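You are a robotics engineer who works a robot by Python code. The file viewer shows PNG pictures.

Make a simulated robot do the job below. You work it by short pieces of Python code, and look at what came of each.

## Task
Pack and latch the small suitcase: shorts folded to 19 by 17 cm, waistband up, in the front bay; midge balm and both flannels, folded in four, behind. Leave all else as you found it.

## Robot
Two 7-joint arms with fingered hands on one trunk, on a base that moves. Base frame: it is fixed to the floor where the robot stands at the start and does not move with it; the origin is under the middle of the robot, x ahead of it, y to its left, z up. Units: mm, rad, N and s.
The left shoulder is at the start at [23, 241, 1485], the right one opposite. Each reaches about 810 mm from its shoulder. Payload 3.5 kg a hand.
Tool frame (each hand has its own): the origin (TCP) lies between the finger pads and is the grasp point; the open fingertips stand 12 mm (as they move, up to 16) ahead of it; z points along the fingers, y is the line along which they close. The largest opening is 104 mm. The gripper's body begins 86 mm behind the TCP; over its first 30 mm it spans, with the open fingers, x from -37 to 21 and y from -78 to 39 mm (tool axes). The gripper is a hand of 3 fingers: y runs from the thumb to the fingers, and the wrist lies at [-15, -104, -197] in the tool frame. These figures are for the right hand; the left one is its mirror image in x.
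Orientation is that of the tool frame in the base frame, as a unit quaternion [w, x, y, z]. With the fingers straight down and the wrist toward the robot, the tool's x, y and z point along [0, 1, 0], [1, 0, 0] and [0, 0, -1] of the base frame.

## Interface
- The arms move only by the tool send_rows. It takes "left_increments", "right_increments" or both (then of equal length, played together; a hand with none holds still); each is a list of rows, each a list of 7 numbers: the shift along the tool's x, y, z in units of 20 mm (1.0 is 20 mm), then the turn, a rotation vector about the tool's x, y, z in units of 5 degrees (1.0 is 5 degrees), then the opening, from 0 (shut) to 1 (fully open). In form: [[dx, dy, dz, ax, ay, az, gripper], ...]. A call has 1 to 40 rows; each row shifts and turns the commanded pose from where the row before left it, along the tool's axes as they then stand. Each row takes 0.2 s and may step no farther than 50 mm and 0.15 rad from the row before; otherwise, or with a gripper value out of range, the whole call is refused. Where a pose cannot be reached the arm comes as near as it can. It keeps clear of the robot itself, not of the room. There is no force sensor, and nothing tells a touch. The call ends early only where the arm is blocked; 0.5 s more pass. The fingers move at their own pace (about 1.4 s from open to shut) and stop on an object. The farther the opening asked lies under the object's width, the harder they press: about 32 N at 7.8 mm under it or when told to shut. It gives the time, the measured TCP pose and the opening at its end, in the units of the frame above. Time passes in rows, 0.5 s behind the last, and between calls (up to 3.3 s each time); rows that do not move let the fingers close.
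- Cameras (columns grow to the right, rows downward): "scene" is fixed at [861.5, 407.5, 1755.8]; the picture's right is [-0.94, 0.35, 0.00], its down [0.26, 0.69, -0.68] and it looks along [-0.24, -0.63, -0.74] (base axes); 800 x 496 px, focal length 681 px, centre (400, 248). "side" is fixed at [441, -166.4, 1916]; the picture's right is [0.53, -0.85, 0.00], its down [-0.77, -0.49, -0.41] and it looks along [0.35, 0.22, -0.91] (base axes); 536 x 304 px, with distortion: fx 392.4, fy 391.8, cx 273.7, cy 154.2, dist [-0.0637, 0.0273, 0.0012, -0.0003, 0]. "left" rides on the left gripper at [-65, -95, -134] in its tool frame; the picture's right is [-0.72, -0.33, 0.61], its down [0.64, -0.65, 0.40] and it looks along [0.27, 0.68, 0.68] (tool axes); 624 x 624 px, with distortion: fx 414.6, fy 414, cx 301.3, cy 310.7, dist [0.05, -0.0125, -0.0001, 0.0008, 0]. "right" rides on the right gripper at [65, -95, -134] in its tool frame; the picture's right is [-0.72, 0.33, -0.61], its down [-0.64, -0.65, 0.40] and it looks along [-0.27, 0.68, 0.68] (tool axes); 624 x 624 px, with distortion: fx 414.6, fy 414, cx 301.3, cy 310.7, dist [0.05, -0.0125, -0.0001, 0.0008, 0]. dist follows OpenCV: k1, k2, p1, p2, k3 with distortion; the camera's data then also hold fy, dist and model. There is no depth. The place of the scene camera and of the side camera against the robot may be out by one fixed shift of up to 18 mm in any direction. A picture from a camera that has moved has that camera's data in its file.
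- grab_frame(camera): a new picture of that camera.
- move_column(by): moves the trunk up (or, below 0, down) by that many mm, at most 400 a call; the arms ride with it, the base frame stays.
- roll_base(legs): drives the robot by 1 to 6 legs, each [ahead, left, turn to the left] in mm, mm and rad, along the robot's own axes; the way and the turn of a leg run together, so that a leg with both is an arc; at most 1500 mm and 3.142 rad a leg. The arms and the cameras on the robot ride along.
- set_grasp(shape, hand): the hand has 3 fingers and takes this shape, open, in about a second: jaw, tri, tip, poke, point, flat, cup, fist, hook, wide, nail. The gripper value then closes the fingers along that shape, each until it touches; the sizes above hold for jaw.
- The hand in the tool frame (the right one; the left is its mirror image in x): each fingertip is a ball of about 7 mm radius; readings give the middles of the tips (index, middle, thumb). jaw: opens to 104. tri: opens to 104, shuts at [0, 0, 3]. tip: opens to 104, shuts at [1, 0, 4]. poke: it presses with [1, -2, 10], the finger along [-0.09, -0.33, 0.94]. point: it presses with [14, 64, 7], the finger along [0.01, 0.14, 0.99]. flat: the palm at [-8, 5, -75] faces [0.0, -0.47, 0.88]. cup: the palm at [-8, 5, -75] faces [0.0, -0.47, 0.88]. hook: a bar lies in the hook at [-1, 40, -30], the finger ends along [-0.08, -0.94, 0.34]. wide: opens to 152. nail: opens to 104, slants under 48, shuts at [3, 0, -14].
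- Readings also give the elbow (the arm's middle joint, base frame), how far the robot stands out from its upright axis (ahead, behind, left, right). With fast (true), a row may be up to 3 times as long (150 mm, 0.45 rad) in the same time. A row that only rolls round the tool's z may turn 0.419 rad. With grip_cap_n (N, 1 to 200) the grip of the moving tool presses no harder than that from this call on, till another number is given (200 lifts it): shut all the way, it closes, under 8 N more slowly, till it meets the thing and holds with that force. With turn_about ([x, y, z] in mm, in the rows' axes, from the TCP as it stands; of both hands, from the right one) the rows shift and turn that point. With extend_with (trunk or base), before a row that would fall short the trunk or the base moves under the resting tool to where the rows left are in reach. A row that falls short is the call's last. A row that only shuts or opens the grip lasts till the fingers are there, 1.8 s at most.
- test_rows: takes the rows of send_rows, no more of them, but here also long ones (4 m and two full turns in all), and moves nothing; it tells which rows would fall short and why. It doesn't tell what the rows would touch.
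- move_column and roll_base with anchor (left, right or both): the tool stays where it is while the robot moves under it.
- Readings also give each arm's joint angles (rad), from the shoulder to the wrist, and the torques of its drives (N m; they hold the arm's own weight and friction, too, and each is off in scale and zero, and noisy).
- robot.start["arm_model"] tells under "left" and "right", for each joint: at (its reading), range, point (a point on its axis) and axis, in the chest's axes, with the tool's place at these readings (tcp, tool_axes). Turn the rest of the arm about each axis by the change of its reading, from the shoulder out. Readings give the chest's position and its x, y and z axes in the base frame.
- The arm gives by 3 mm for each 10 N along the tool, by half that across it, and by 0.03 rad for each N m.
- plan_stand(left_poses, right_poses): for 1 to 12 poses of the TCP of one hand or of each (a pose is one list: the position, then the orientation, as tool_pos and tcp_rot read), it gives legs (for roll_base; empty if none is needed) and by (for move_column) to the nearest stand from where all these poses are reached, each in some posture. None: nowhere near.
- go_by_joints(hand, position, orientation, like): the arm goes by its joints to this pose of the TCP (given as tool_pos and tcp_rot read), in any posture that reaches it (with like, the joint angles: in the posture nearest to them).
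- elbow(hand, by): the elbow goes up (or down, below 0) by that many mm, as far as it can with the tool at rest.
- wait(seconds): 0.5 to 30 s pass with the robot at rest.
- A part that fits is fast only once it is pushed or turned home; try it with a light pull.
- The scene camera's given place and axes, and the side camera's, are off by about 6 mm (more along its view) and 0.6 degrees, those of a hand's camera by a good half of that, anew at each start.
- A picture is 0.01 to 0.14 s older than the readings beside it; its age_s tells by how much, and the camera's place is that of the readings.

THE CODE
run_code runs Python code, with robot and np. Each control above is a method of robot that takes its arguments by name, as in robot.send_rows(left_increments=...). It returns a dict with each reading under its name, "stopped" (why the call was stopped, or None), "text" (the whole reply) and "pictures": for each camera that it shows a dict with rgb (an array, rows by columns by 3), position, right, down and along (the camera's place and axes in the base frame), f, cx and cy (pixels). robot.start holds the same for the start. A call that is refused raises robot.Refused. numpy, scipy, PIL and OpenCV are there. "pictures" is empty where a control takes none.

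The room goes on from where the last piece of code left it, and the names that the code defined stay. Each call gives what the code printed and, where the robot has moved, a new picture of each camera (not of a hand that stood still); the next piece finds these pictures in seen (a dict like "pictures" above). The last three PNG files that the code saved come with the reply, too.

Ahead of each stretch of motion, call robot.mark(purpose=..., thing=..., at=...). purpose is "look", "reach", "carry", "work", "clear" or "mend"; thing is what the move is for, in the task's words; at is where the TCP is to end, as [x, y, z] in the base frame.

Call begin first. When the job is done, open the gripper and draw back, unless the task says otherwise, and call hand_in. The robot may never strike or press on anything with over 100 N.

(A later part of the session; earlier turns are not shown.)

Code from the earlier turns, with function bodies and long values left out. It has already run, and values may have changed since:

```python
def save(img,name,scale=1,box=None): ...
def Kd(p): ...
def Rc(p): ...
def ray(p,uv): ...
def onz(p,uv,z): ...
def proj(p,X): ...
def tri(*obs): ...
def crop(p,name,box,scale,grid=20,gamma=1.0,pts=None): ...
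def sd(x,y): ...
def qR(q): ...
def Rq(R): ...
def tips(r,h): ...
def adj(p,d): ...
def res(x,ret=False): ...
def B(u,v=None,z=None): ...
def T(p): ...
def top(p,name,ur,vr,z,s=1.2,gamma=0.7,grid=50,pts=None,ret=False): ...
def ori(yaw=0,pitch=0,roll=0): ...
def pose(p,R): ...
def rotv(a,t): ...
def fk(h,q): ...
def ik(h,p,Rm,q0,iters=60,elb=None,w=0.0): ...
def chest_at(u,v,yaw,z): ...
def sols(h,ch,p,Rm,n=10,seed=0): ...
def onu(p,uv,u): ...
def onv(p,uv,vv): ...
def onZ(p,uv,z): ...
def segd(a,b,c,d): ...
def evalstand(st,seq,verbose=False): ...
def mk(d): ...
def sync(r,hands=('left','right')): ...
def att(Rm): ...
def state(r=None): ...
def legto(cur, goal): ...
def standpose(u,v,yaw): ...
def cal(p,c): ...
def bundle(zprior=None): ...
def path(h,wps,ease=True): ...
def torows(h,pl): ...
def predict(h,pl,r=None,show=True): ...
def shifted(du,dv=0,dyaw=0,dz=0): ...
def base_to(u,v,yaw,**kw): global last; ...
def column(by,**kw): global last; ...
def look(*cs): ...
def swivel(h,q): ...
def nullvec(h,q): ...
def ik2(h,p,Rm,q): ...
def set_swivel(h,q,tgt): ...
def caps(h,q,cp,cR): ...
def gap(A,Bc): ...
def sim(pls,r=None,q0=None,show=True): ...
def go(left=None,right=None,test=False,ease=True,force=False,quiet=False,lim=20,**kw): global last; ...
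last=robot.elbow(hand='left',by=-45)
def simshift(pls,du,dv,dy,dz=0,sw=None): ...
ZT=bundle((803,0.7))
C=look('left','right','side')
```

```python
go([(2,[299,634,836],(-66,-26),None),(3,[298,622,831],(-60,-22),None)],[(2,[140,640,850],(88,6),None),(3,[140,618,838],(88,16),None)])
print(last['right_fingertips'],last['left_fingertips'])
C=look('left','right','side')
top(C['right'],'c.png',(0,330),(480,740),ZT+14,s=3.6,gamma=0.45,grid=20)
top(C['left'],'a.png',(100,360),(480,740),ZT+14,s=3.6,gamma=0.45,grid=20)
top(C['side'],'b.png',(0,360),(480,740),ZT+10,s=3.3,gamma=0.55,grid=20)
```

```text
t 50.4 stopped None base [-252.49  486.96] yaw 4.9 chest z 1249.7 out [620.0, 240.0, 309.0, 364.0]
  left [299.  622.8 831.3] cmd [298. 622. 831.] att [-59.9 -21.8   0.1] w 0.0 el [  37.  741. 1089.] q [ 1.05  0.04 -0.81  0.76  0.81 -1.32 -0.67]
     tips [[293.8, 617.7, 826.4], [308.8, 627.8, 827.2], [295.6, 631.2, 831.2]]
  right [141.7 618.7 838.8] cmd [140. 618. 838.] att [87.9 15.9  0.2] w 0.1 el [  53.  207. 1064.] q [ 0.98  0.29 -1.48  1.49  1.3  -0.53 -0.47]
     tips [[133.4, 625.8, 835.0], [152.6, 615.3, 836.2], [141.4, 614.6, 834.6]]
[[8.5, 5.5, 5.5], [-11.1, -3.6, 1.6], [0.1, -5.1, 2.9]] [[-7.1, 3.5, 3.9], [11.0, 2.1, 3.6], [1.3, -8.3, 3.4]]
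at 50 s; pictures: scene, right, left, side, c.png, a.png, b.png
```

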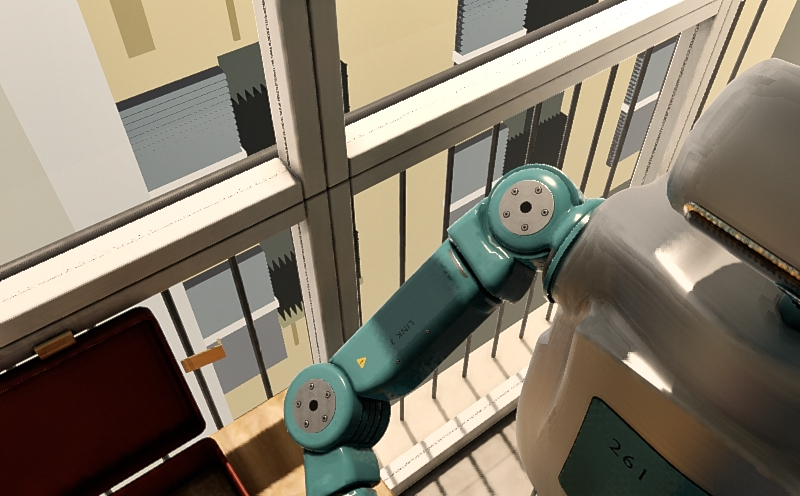

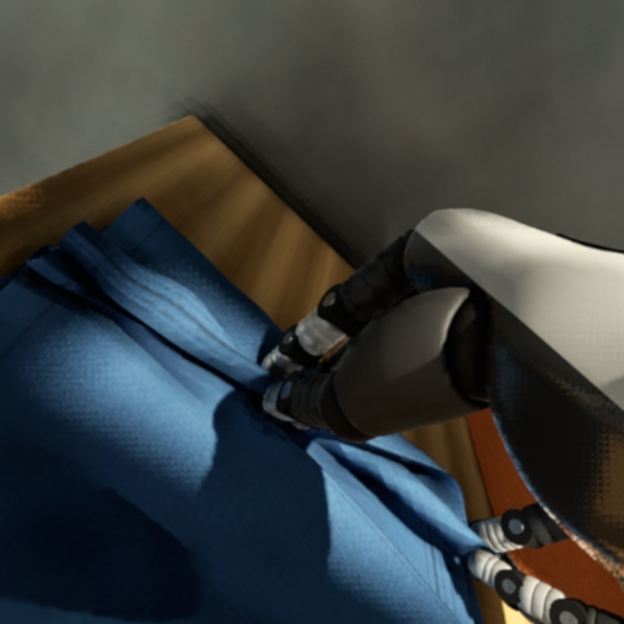

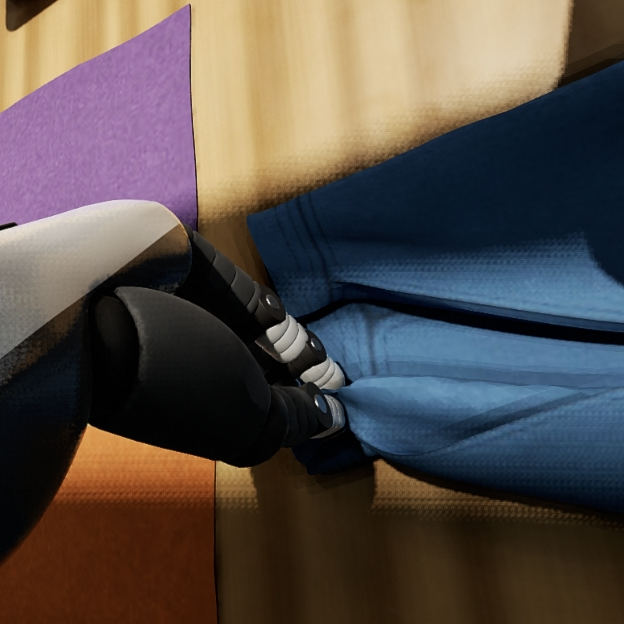

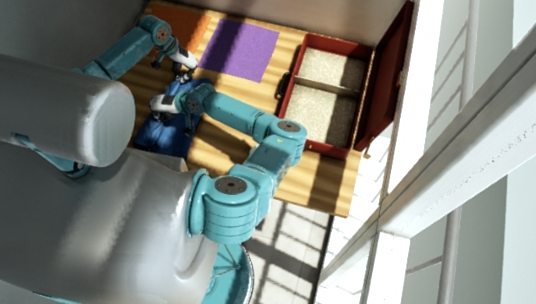

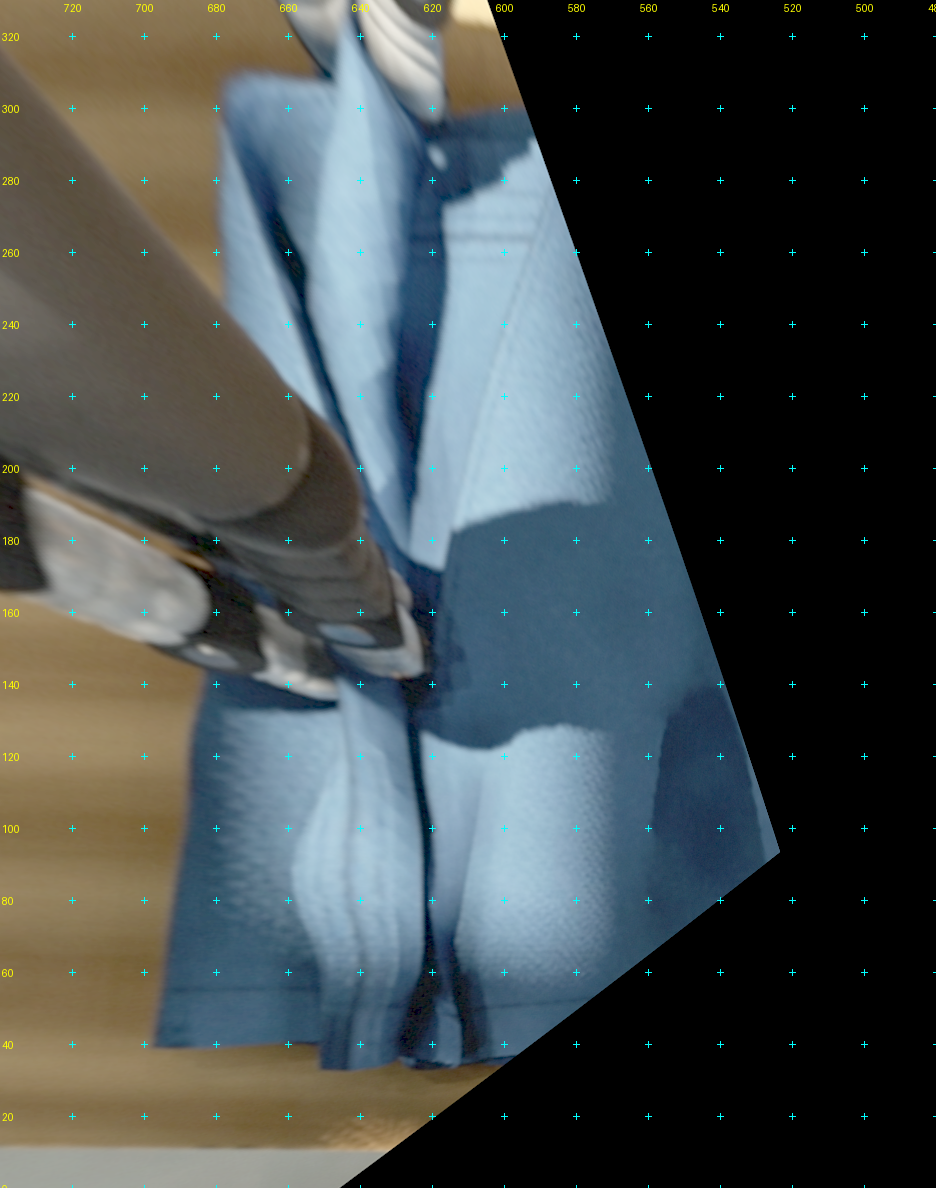

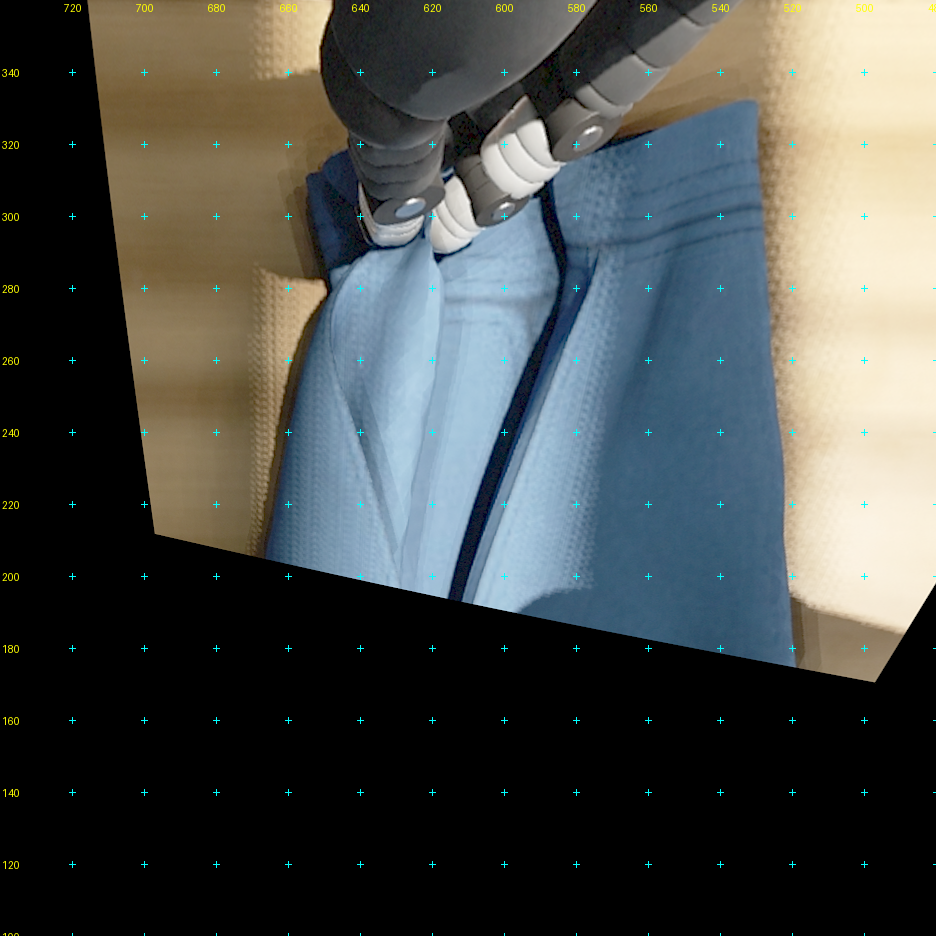

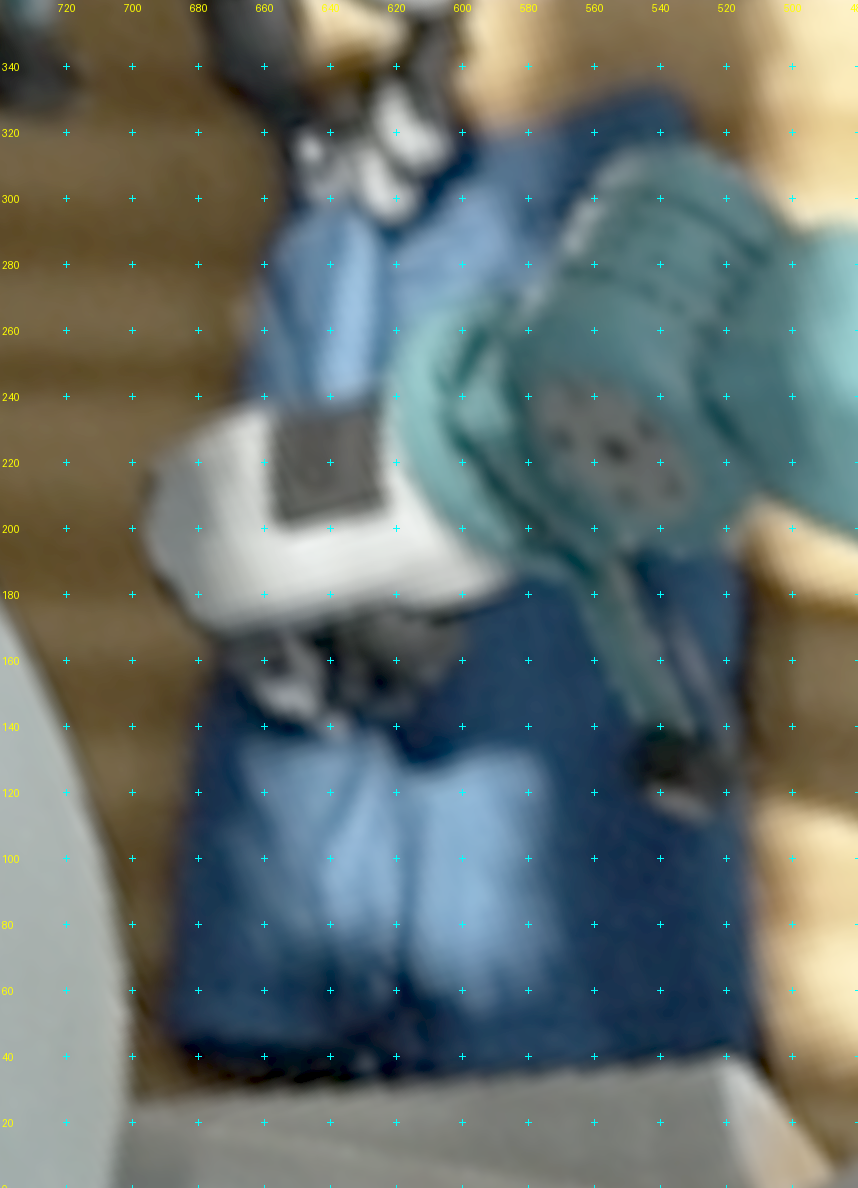

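```python
robot.mark(purpose='clear',thing='shorts',at=B([200,560,900]).tolist())
wl=[(2,[298,621,828],None,None),(2,[298,619,828],None,0.2),(1,[298,616,828],None,None),(3,[297,596,833],(-54,-18),None),(6,[305,640,900],(-30,0),0.5)]
wr=[(2,[140,615,835],(88,18),None),(2,[140,612,835],None,0.2),(1,[140,609,835],None,None),(3,[140,590,842],(86,16),None),(6,[200,540,900],(62,0),0.5)]
go(wl,wr)
C=look('left','right','side')
top(C['right'],'c.png',(0,360),(480,740),ZT+14,s=3.3,gamma=0.45,grid=20)
top(C['left'],'a.png',(0,360),(480,740),ZT+14,s=3.3,gamma=0.45,grid=20)
top(C['side'],'b.png',(0,360),(480,740),ZT+10,s=3.3,gamma=0.55,grid=20)
```

```text
every row is in reach
 sim {'wall': 10.0, 'win': 136.0, 'back': 274.0, 'gap': 22.0, 'mg': 0.43, 'low': 882.0}
    left end el [ -23.  829. 1042.] wr [ 222.  705. 1097.] [ 0.81  0.34 -0.68  1.47  0.68 -1.2   0.01] swivel 41.0
    right end el [  71.  177. 1097.] wr [ 164.  441. 1097.] [ 1.09  0.41 -1.35  1.72  0.88 -1.    0.29] swivel 70.0
NOT SENT
at 50 s; pictures: scene, side, c.png, a.png, b.png
```

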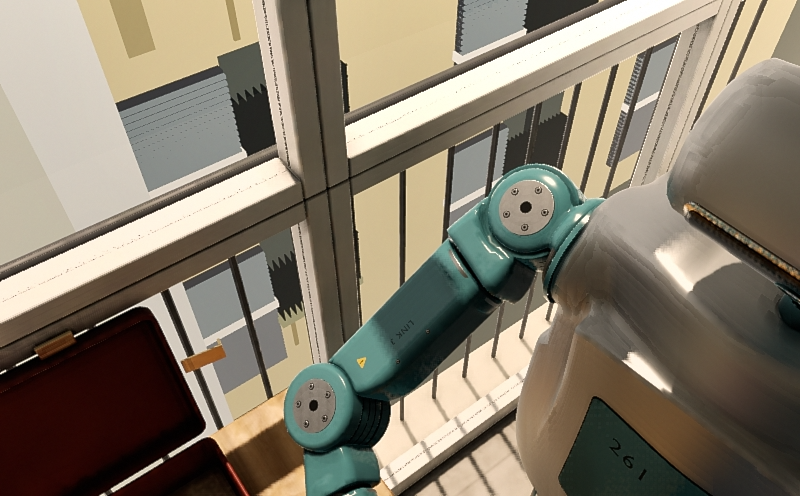

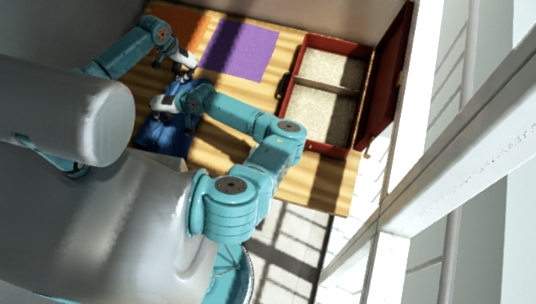

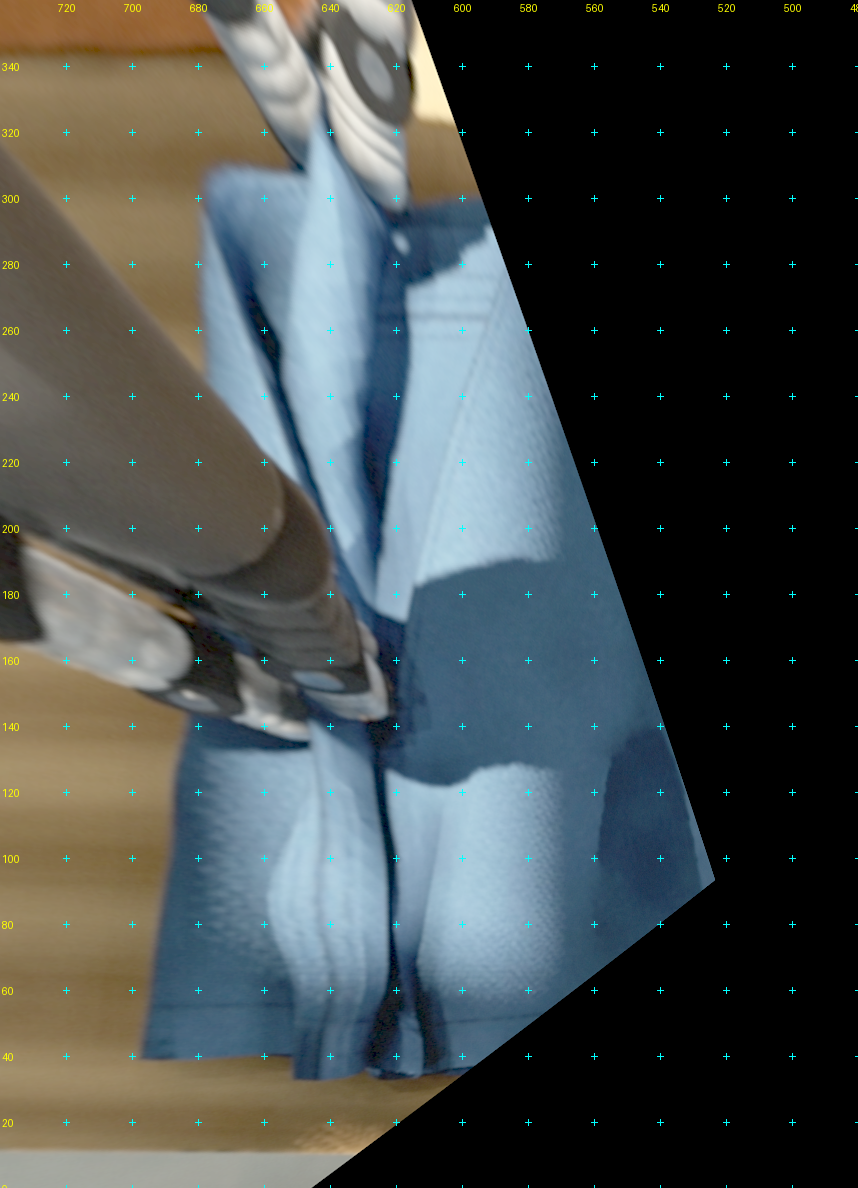

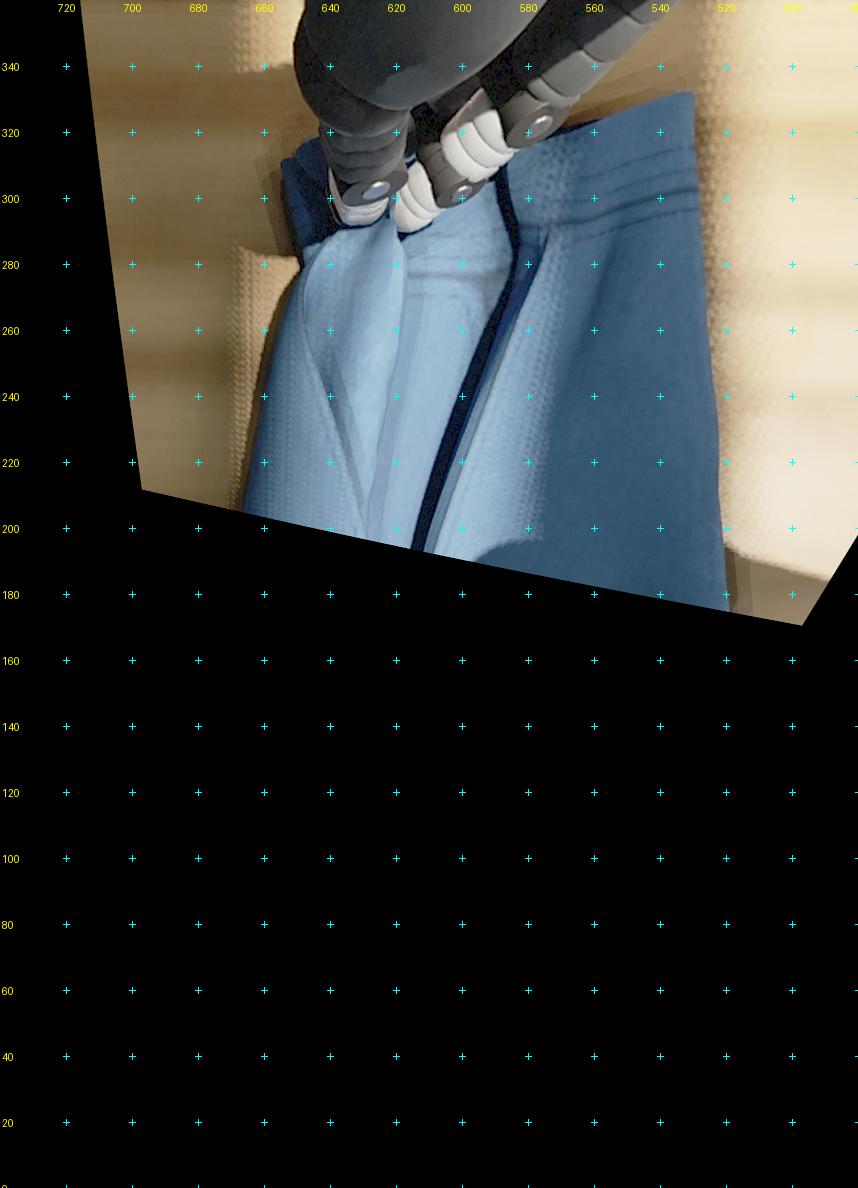

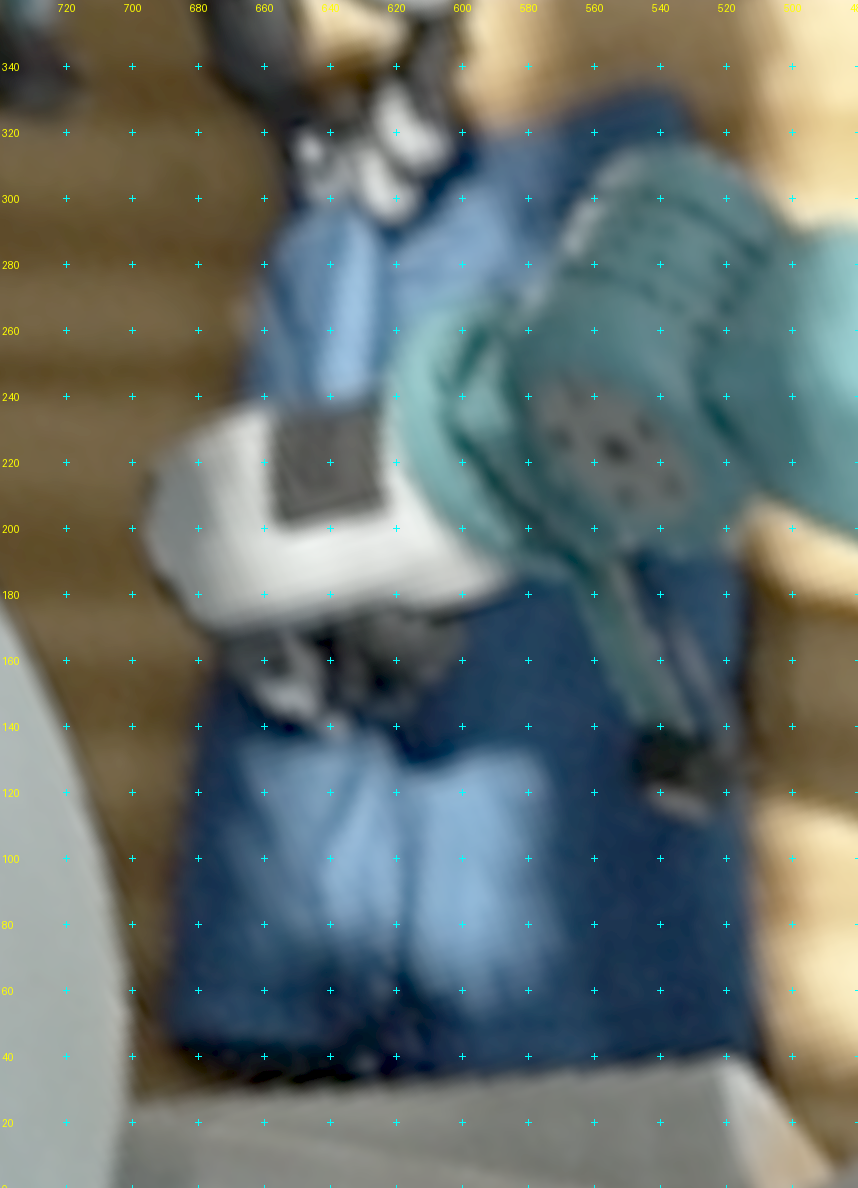

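```python
wl[-1]=(6,[335,615,880],(-45,0),0.5)
if go(wl,wr):
    C=look('left','right','side')
    top(C['right'],'c.png',(0,360),(480,740),ZT+14,s=2.8,gamma=0.45,grid=20)
    top(C['left'],'a.png',(180,360),(480,740),ZT+14,s=2.8,gamma=0.45,grid=20)
    top(C['side'],'b.png',(0,360),(480,740),ZT+10,s=2.5,gamma=0.55,grid=20)
```

```text
t 53.6 stopped None base [-252.49  486.96] yaw 4.9 chest z 1249.7 out [654.0, 240.0, 357.0, 396.0]
  left [333.5 615.1 879.1] cmd [335. 615. 880.] att [-45.4   0.   -0.2] w 47.9 el [   8.  789. 1056.] q [ 0.89  0.2  -0.63  1.13  0.84 -1.14 -0.45]
     tips [[352.0, 587.4, 875.3], [364.2, 599.8, 874.1], [311.0, 638.9, 876.2]]
  right [200.4 540.6 898.1] cmd [200. 540. 900.] att [61.9 -0.1  0.1] w 49.6 el [  68.  181. 1092.] q [ 1.07  0.4  -1.31  1.71  0.87 -1.02  0.27]
     tips [[210.7, 572.8, 893.7], [225.8, 564.7, 894.1], [185.3, 511.5, 894.8]]
at 54 s; pictures: scene, right, left, side, c.png, a.png, b.png
```

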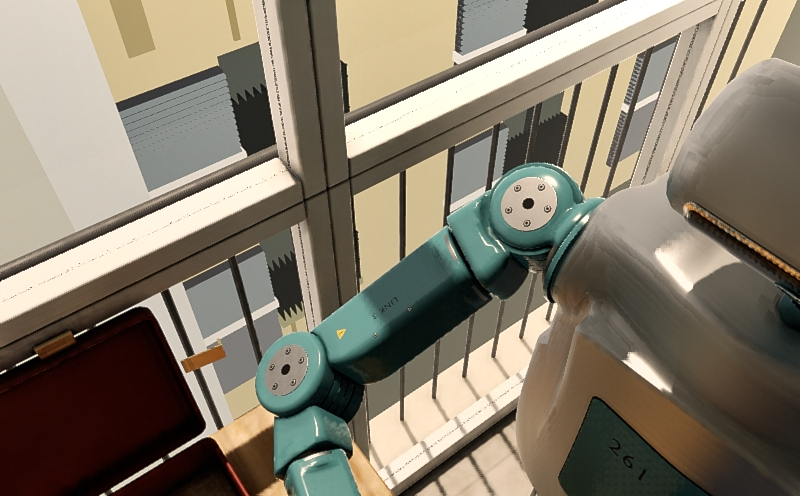

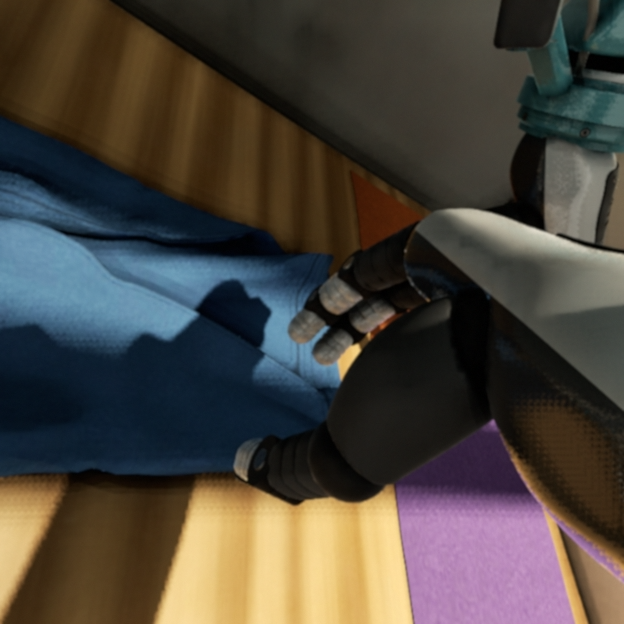

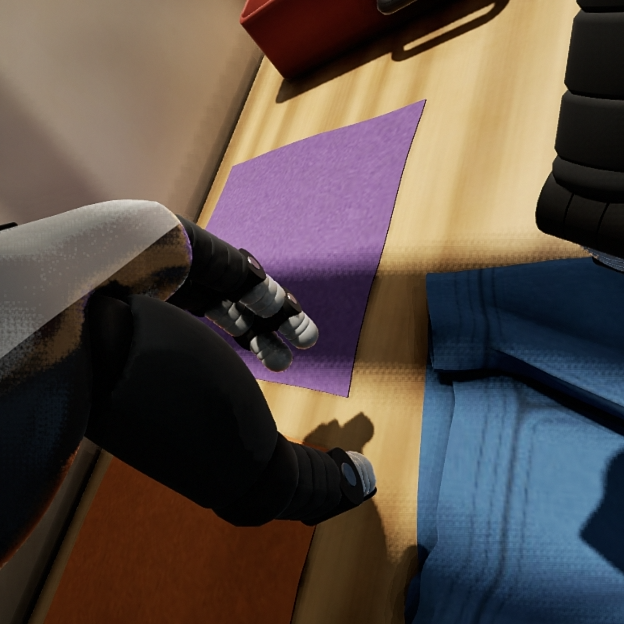

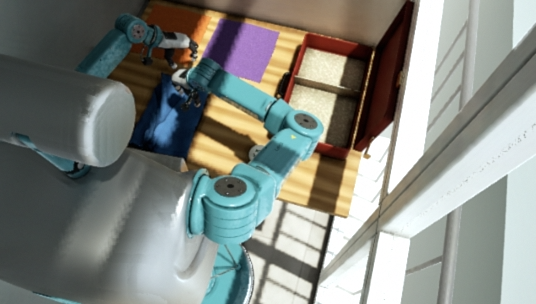

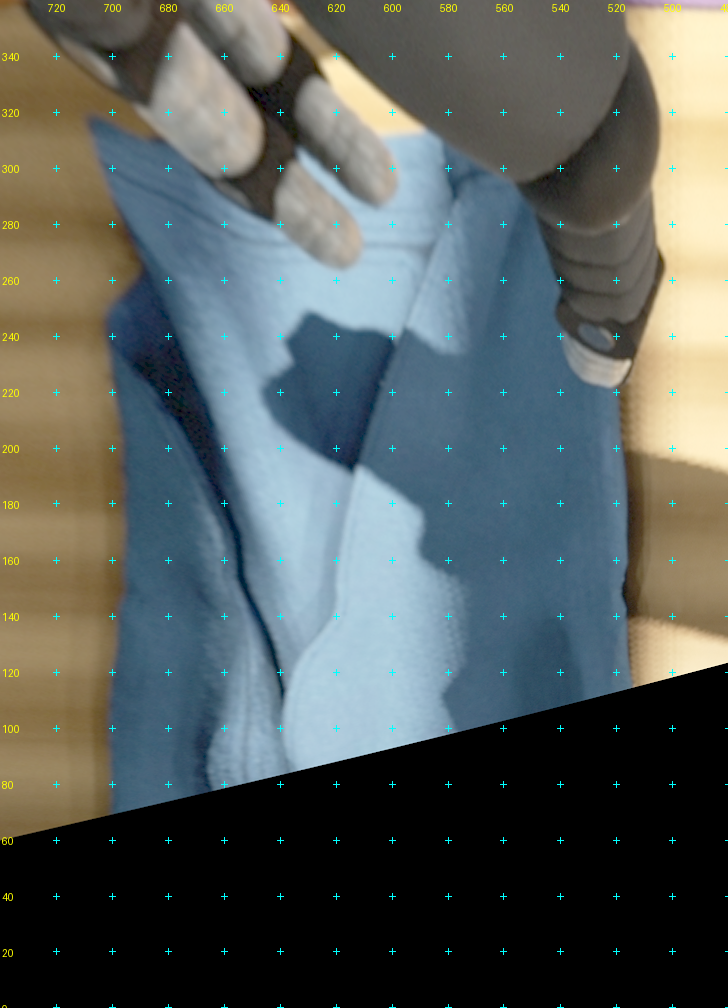

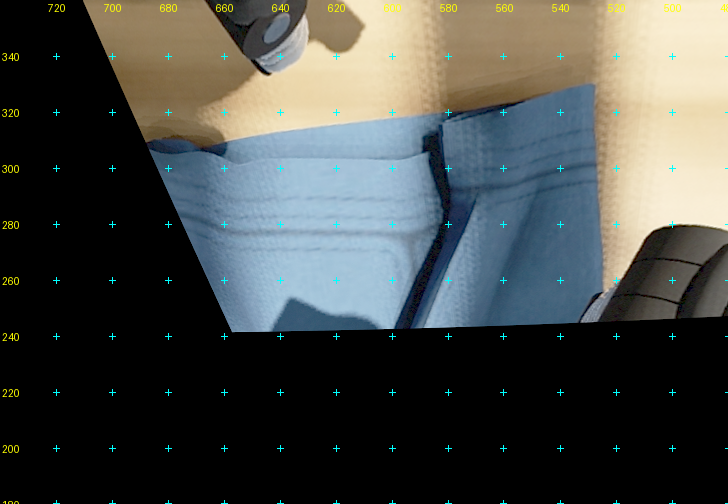

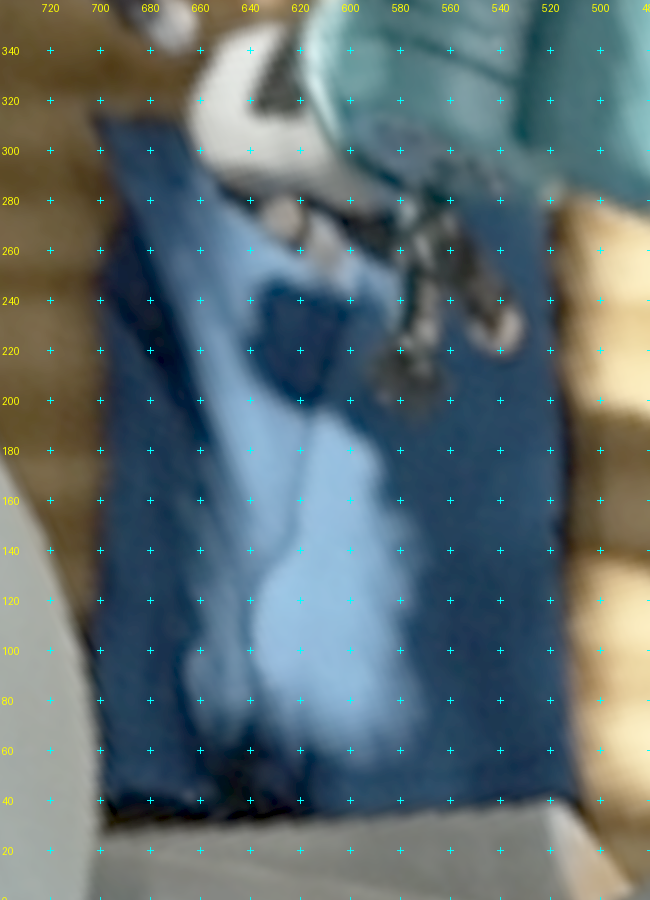

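```python
for yaw in (35,45,55):
    wr=[(7,[46,604,860],(yaw,0),0.42),(3,[46,604,818],None,None),(3,[48,612,862],None,None),(3,[50,645,850],None,None)]
    wl=[(7,[302,574,850],(-58,0),0.42),(3,[302,574,817],None,None),(3,[302,582,848],None,None),(3,[302,606,836],None,None)]
    go(wl,wr,test=True)
```

```text
every row is in reach
 sim {'wall': 50.0, 'win': 142.0, 'back': 258.0, 'gap': 29.0, 'mg': 0.39, 'low': 876.0}
    left end el [  -7.  789. 1043.] wr [ 259.  702. 1033.] [ 0.84  0.2  -0.66  1.08  0.97 -1.12 -0.73] swivel 36.0
    right end el [  -2.  297. 1008.] wr [ -27.  573. 1047.] [ 0.74 -0.01 -1.49  1.78  0.09 -1.49  1.07] swivel 48.0
every row is in reach
 sim {'wall': 50.0, 'win': 142.0, 'back': 258.0, 'gap': 29.0, 'mg': 0.43, 'low': 876.0}
    left end el [  -7.  789. 1043.] wr [ 259.  702. 1033.] [ 0.84  0.2  -0.66  1.08  0.97 -1.12 -0.73] swivel 36.0
    right end el [   8.  283. 1014.] wr [ -13.  560. 1047.] [ 0.77  0.03 -1.49  1.8   0.18 -1.37  0.93] swivel 51.0
every row is in reach
 sim {'wall': 50.0, 'win': 142.0, 'back': 258.0, 'gap': 29.0, 'mg': 0.47, 'low': 876.0}
    left end el [  -7.  789. 1043.] wr [ 259.  702. 1033.] [ 0.84  0.2  -0.66  1.08  0.97 -1.12 -0.73] swivel 36.0
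    right end el [  19.  273. 1021.] wr [   2.  551. 1047.] [ 0.81  0.07 -1.49  1.8   0.3  -1.26  0.77] swivel 54.0
at 54 s; pictures: scene, side
```

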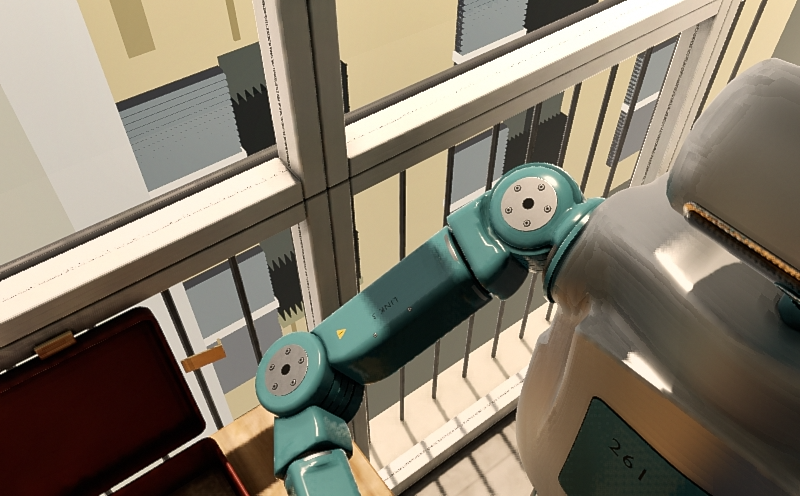

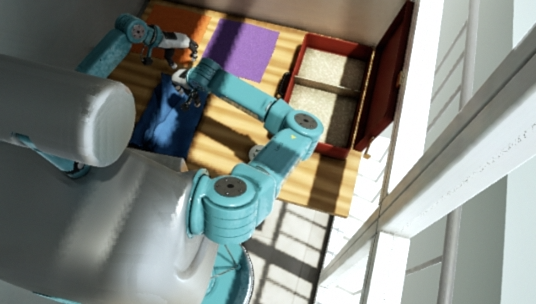

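```python
robot.mark(purpose='mend',thing='shorts',at=B([46,604,818]).tolist())
go([(7,[302,574,848],(-58,0),0.42)],[(7,[46,604,852],(35,0),0.42)])
C=look('left','right')
top(C['right'],'c.png',(-10,200),(490,730),ZT+10,s=4,gamma=0.45,grid=20,pts=T(tips(last,'right')))
top(C['left'],'a.png',(200,360),(490,730),ZT+12,s=4,gamma=0.45,grid=20,pts=T(tips(last,'left')))
```

```text
t 55.5 stopped None base [-252.49  486.96] yaw 4.9 chest z 1249.6 out [607.0, 240.0, 344.0, 307.0]
  left [300.  574.8 848.3] cmd [302. 574. 848.] att [-57.8   0.3  -0.2] w 42.2 el [  -2.  775. 1044.] q [ 0.84  0.15 -0.68  1.12  0.92 -1.13 -0.65]
     tips [[310.9, 547.7, 844.8], [324.7, 555.9, 844.2], [284.6, 600.1, 844.6]]
  right [ 46.7 603.1 851.8] cmd [ 46. 604. 852.] att [34.7  0.3 -0. ] w 45.1 el [   2.  256. 1002.] q [ 0.72  0.12 -1.49  1.94  0.07 -1.52  1.08]
     tips [[67.7, 624.4, 847.7], [76.8, 610.8, 848.2], [21.8, 585.7, 848.7]]
at 56 s; pictures: scene, right, left, side, c.png, a.png
```

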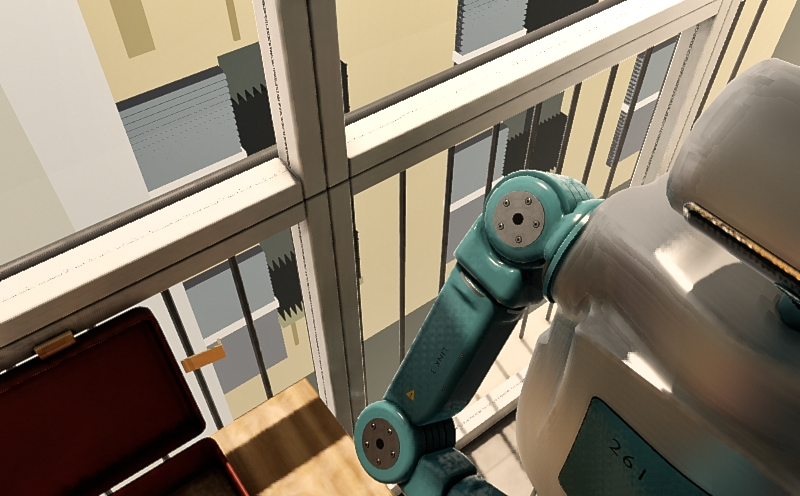

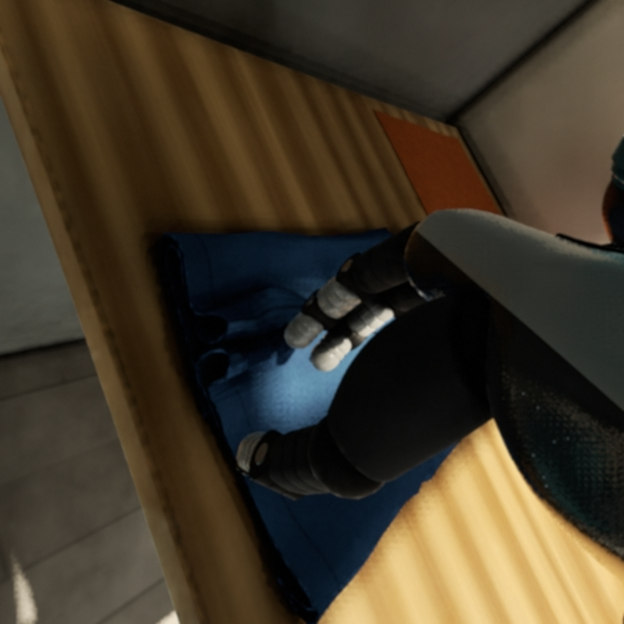

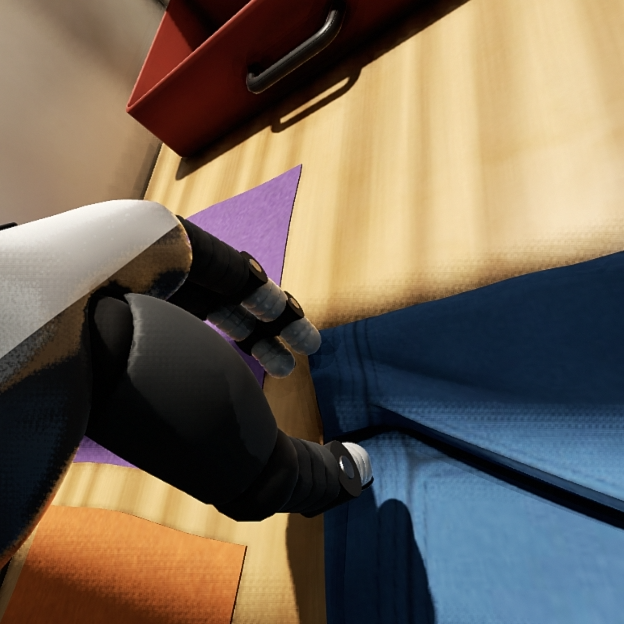

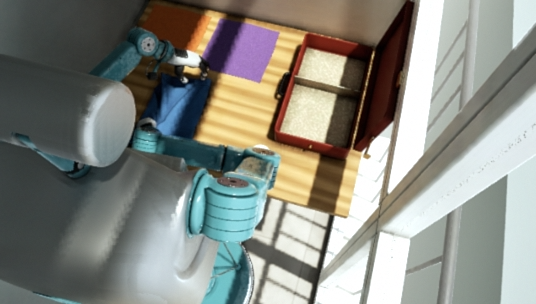

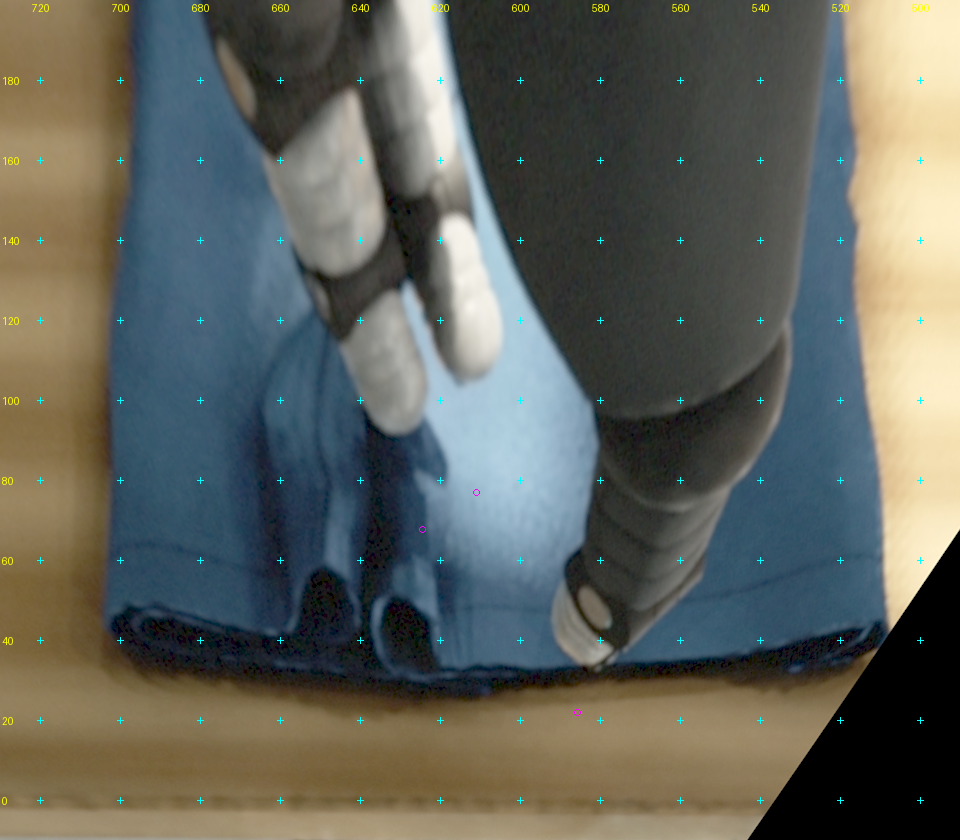

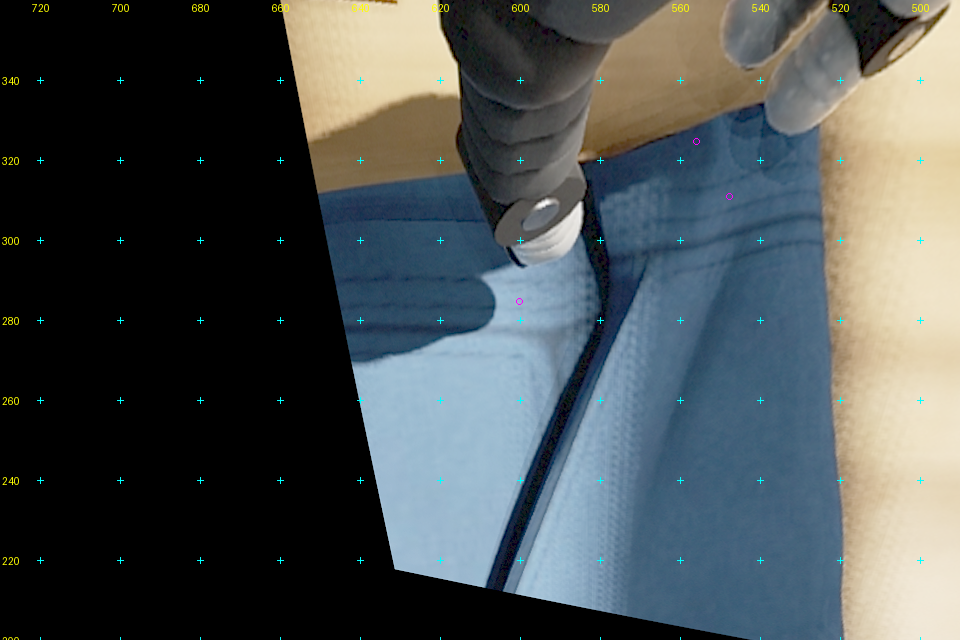

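```python
go([(3,[297,571,824],None,None),(2,[297,571,817.5],None,None)],[(3,[45,600,824],None,None),(2,[45,600,816],None,None)])
go([(1,None,None,0.0),(3,None,None,None)],[(1,None,None,0.0),(3,None,None,None)],grip_cap_n=15)
go([(4,[298,576,846],None,None)],[(4,[47,606,856],None,None)])
print(last['right_fingertips'],last['left_fingertips'])
C=look('left','right')
crop(C['right'],'a.png',(100,150,500,624),2.2,grid=0,gamma=0.45)
crop(C['left'],'b.png',(200,200,624,624),2.2,grid=0,gamma=0.45)
```

```text
t 56.9 stopped None base [-252.49  486.96] yaw 4.9 chest z 1249.7 out [602.0, 240.0, 337.0, 310.0]
  left [296.6 570.3 819.2] cmd [297.  571.  817.5] att [-57.8   0.3  -0.2] w 42.5 el [  -8.  770. 1035.] q [ 0.81  0.13 -0.69  1.05  0.92 -1.06 -0.7 ]
     tips [[307.5, 543.3, 815.7], [321.3, 551.5, 815.1], [281.2, 595.7, 815.5]]
  right [ 45.  599.4 815.4] cmd [ 45. 600. 816.] att [35.   0.3 -0. ] w 44.8 el [-13. 247. 995.] q [ 0.67  0.14 -1.52  1.86  0.02 -1.41  1.09]
     tips [[65.9, 620.9, 811.3], [75.0, 607.2, 811.8], [20.4, 582.4, 811.9]]
t 58.8 stopped None base [-252.49  486.96] yaw 4.9 chest z 1249.6 out [595.0, 240.0, 337.0, 310.0]
  left [296.7 570.6 819.1] cmd [297.  571.  817.5] att [-57.8   0.3  -0.2] w 0.0 el [  -8.  770. 1035.] q [ 0.81  0.13 -0.69  1.05  0.92 -1.06 -0.7 ]
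     tips [[293.3, 563.0, 814.5], [307.4, 574.5, 813.9], [290.7, 580.9, 815.2]]
  right [ 46.1 599.5 815.7] cmd [ 45. 600. 816.] att [34.7  0.4  0. ] w 0.1 el [-13. 247. 995.] q [ 0.67  0.14 -1.52  1.86  0.02 -1.41  1.09]
     tips [[46.9, 608.2, 810.1], [54.9, 592.0, 810.0], [39.8, 595.2, 812.5]]
t 60.3 stopped None base [-252.49  486.96] yaw 4.9 chest z 1249.9 out [597.0, 240.0, 346.0, 306.0]
  left [297.3 576.4 845.8] cmd [298. 576. 846.] att [-57.8   0.3  -0.2] w 0.0 el [  -5.  774. 1039.] q [ 0.83  0.16 -0.68  1.13  0.92 -1.13 -0.64]
     tips [[291.9, 569.7, 841.7], [307.3, 581.6, 841.8], [293.3, 584.4, 841.7]]
  right [ 45.5 605.8 854.5] cmd [ 47. 606. 856.] att [34.9 -0.1 -0. ] w 0.1 el [  -1.  256. 1005.] q [ 0.72  0.11 -1.49  1.93  0.08 -1.52  1.07]
     tips [[41.2, 616.7, 850.7], [53.1, 596.6, 850.7], [39.8, 601.2, 851.4]]
[[11.4, 2.7, 3.8], [-11.9, 0.9, 3.8], [-0.5, -7.3, 3.1]] [[-8.1, 2.8, 4.1], [11.3, 1.0, 4.0], [0.9, -8.9, 4.1]]
at 60 s; pictures: scene, right, left, side, a.png, b.png
```

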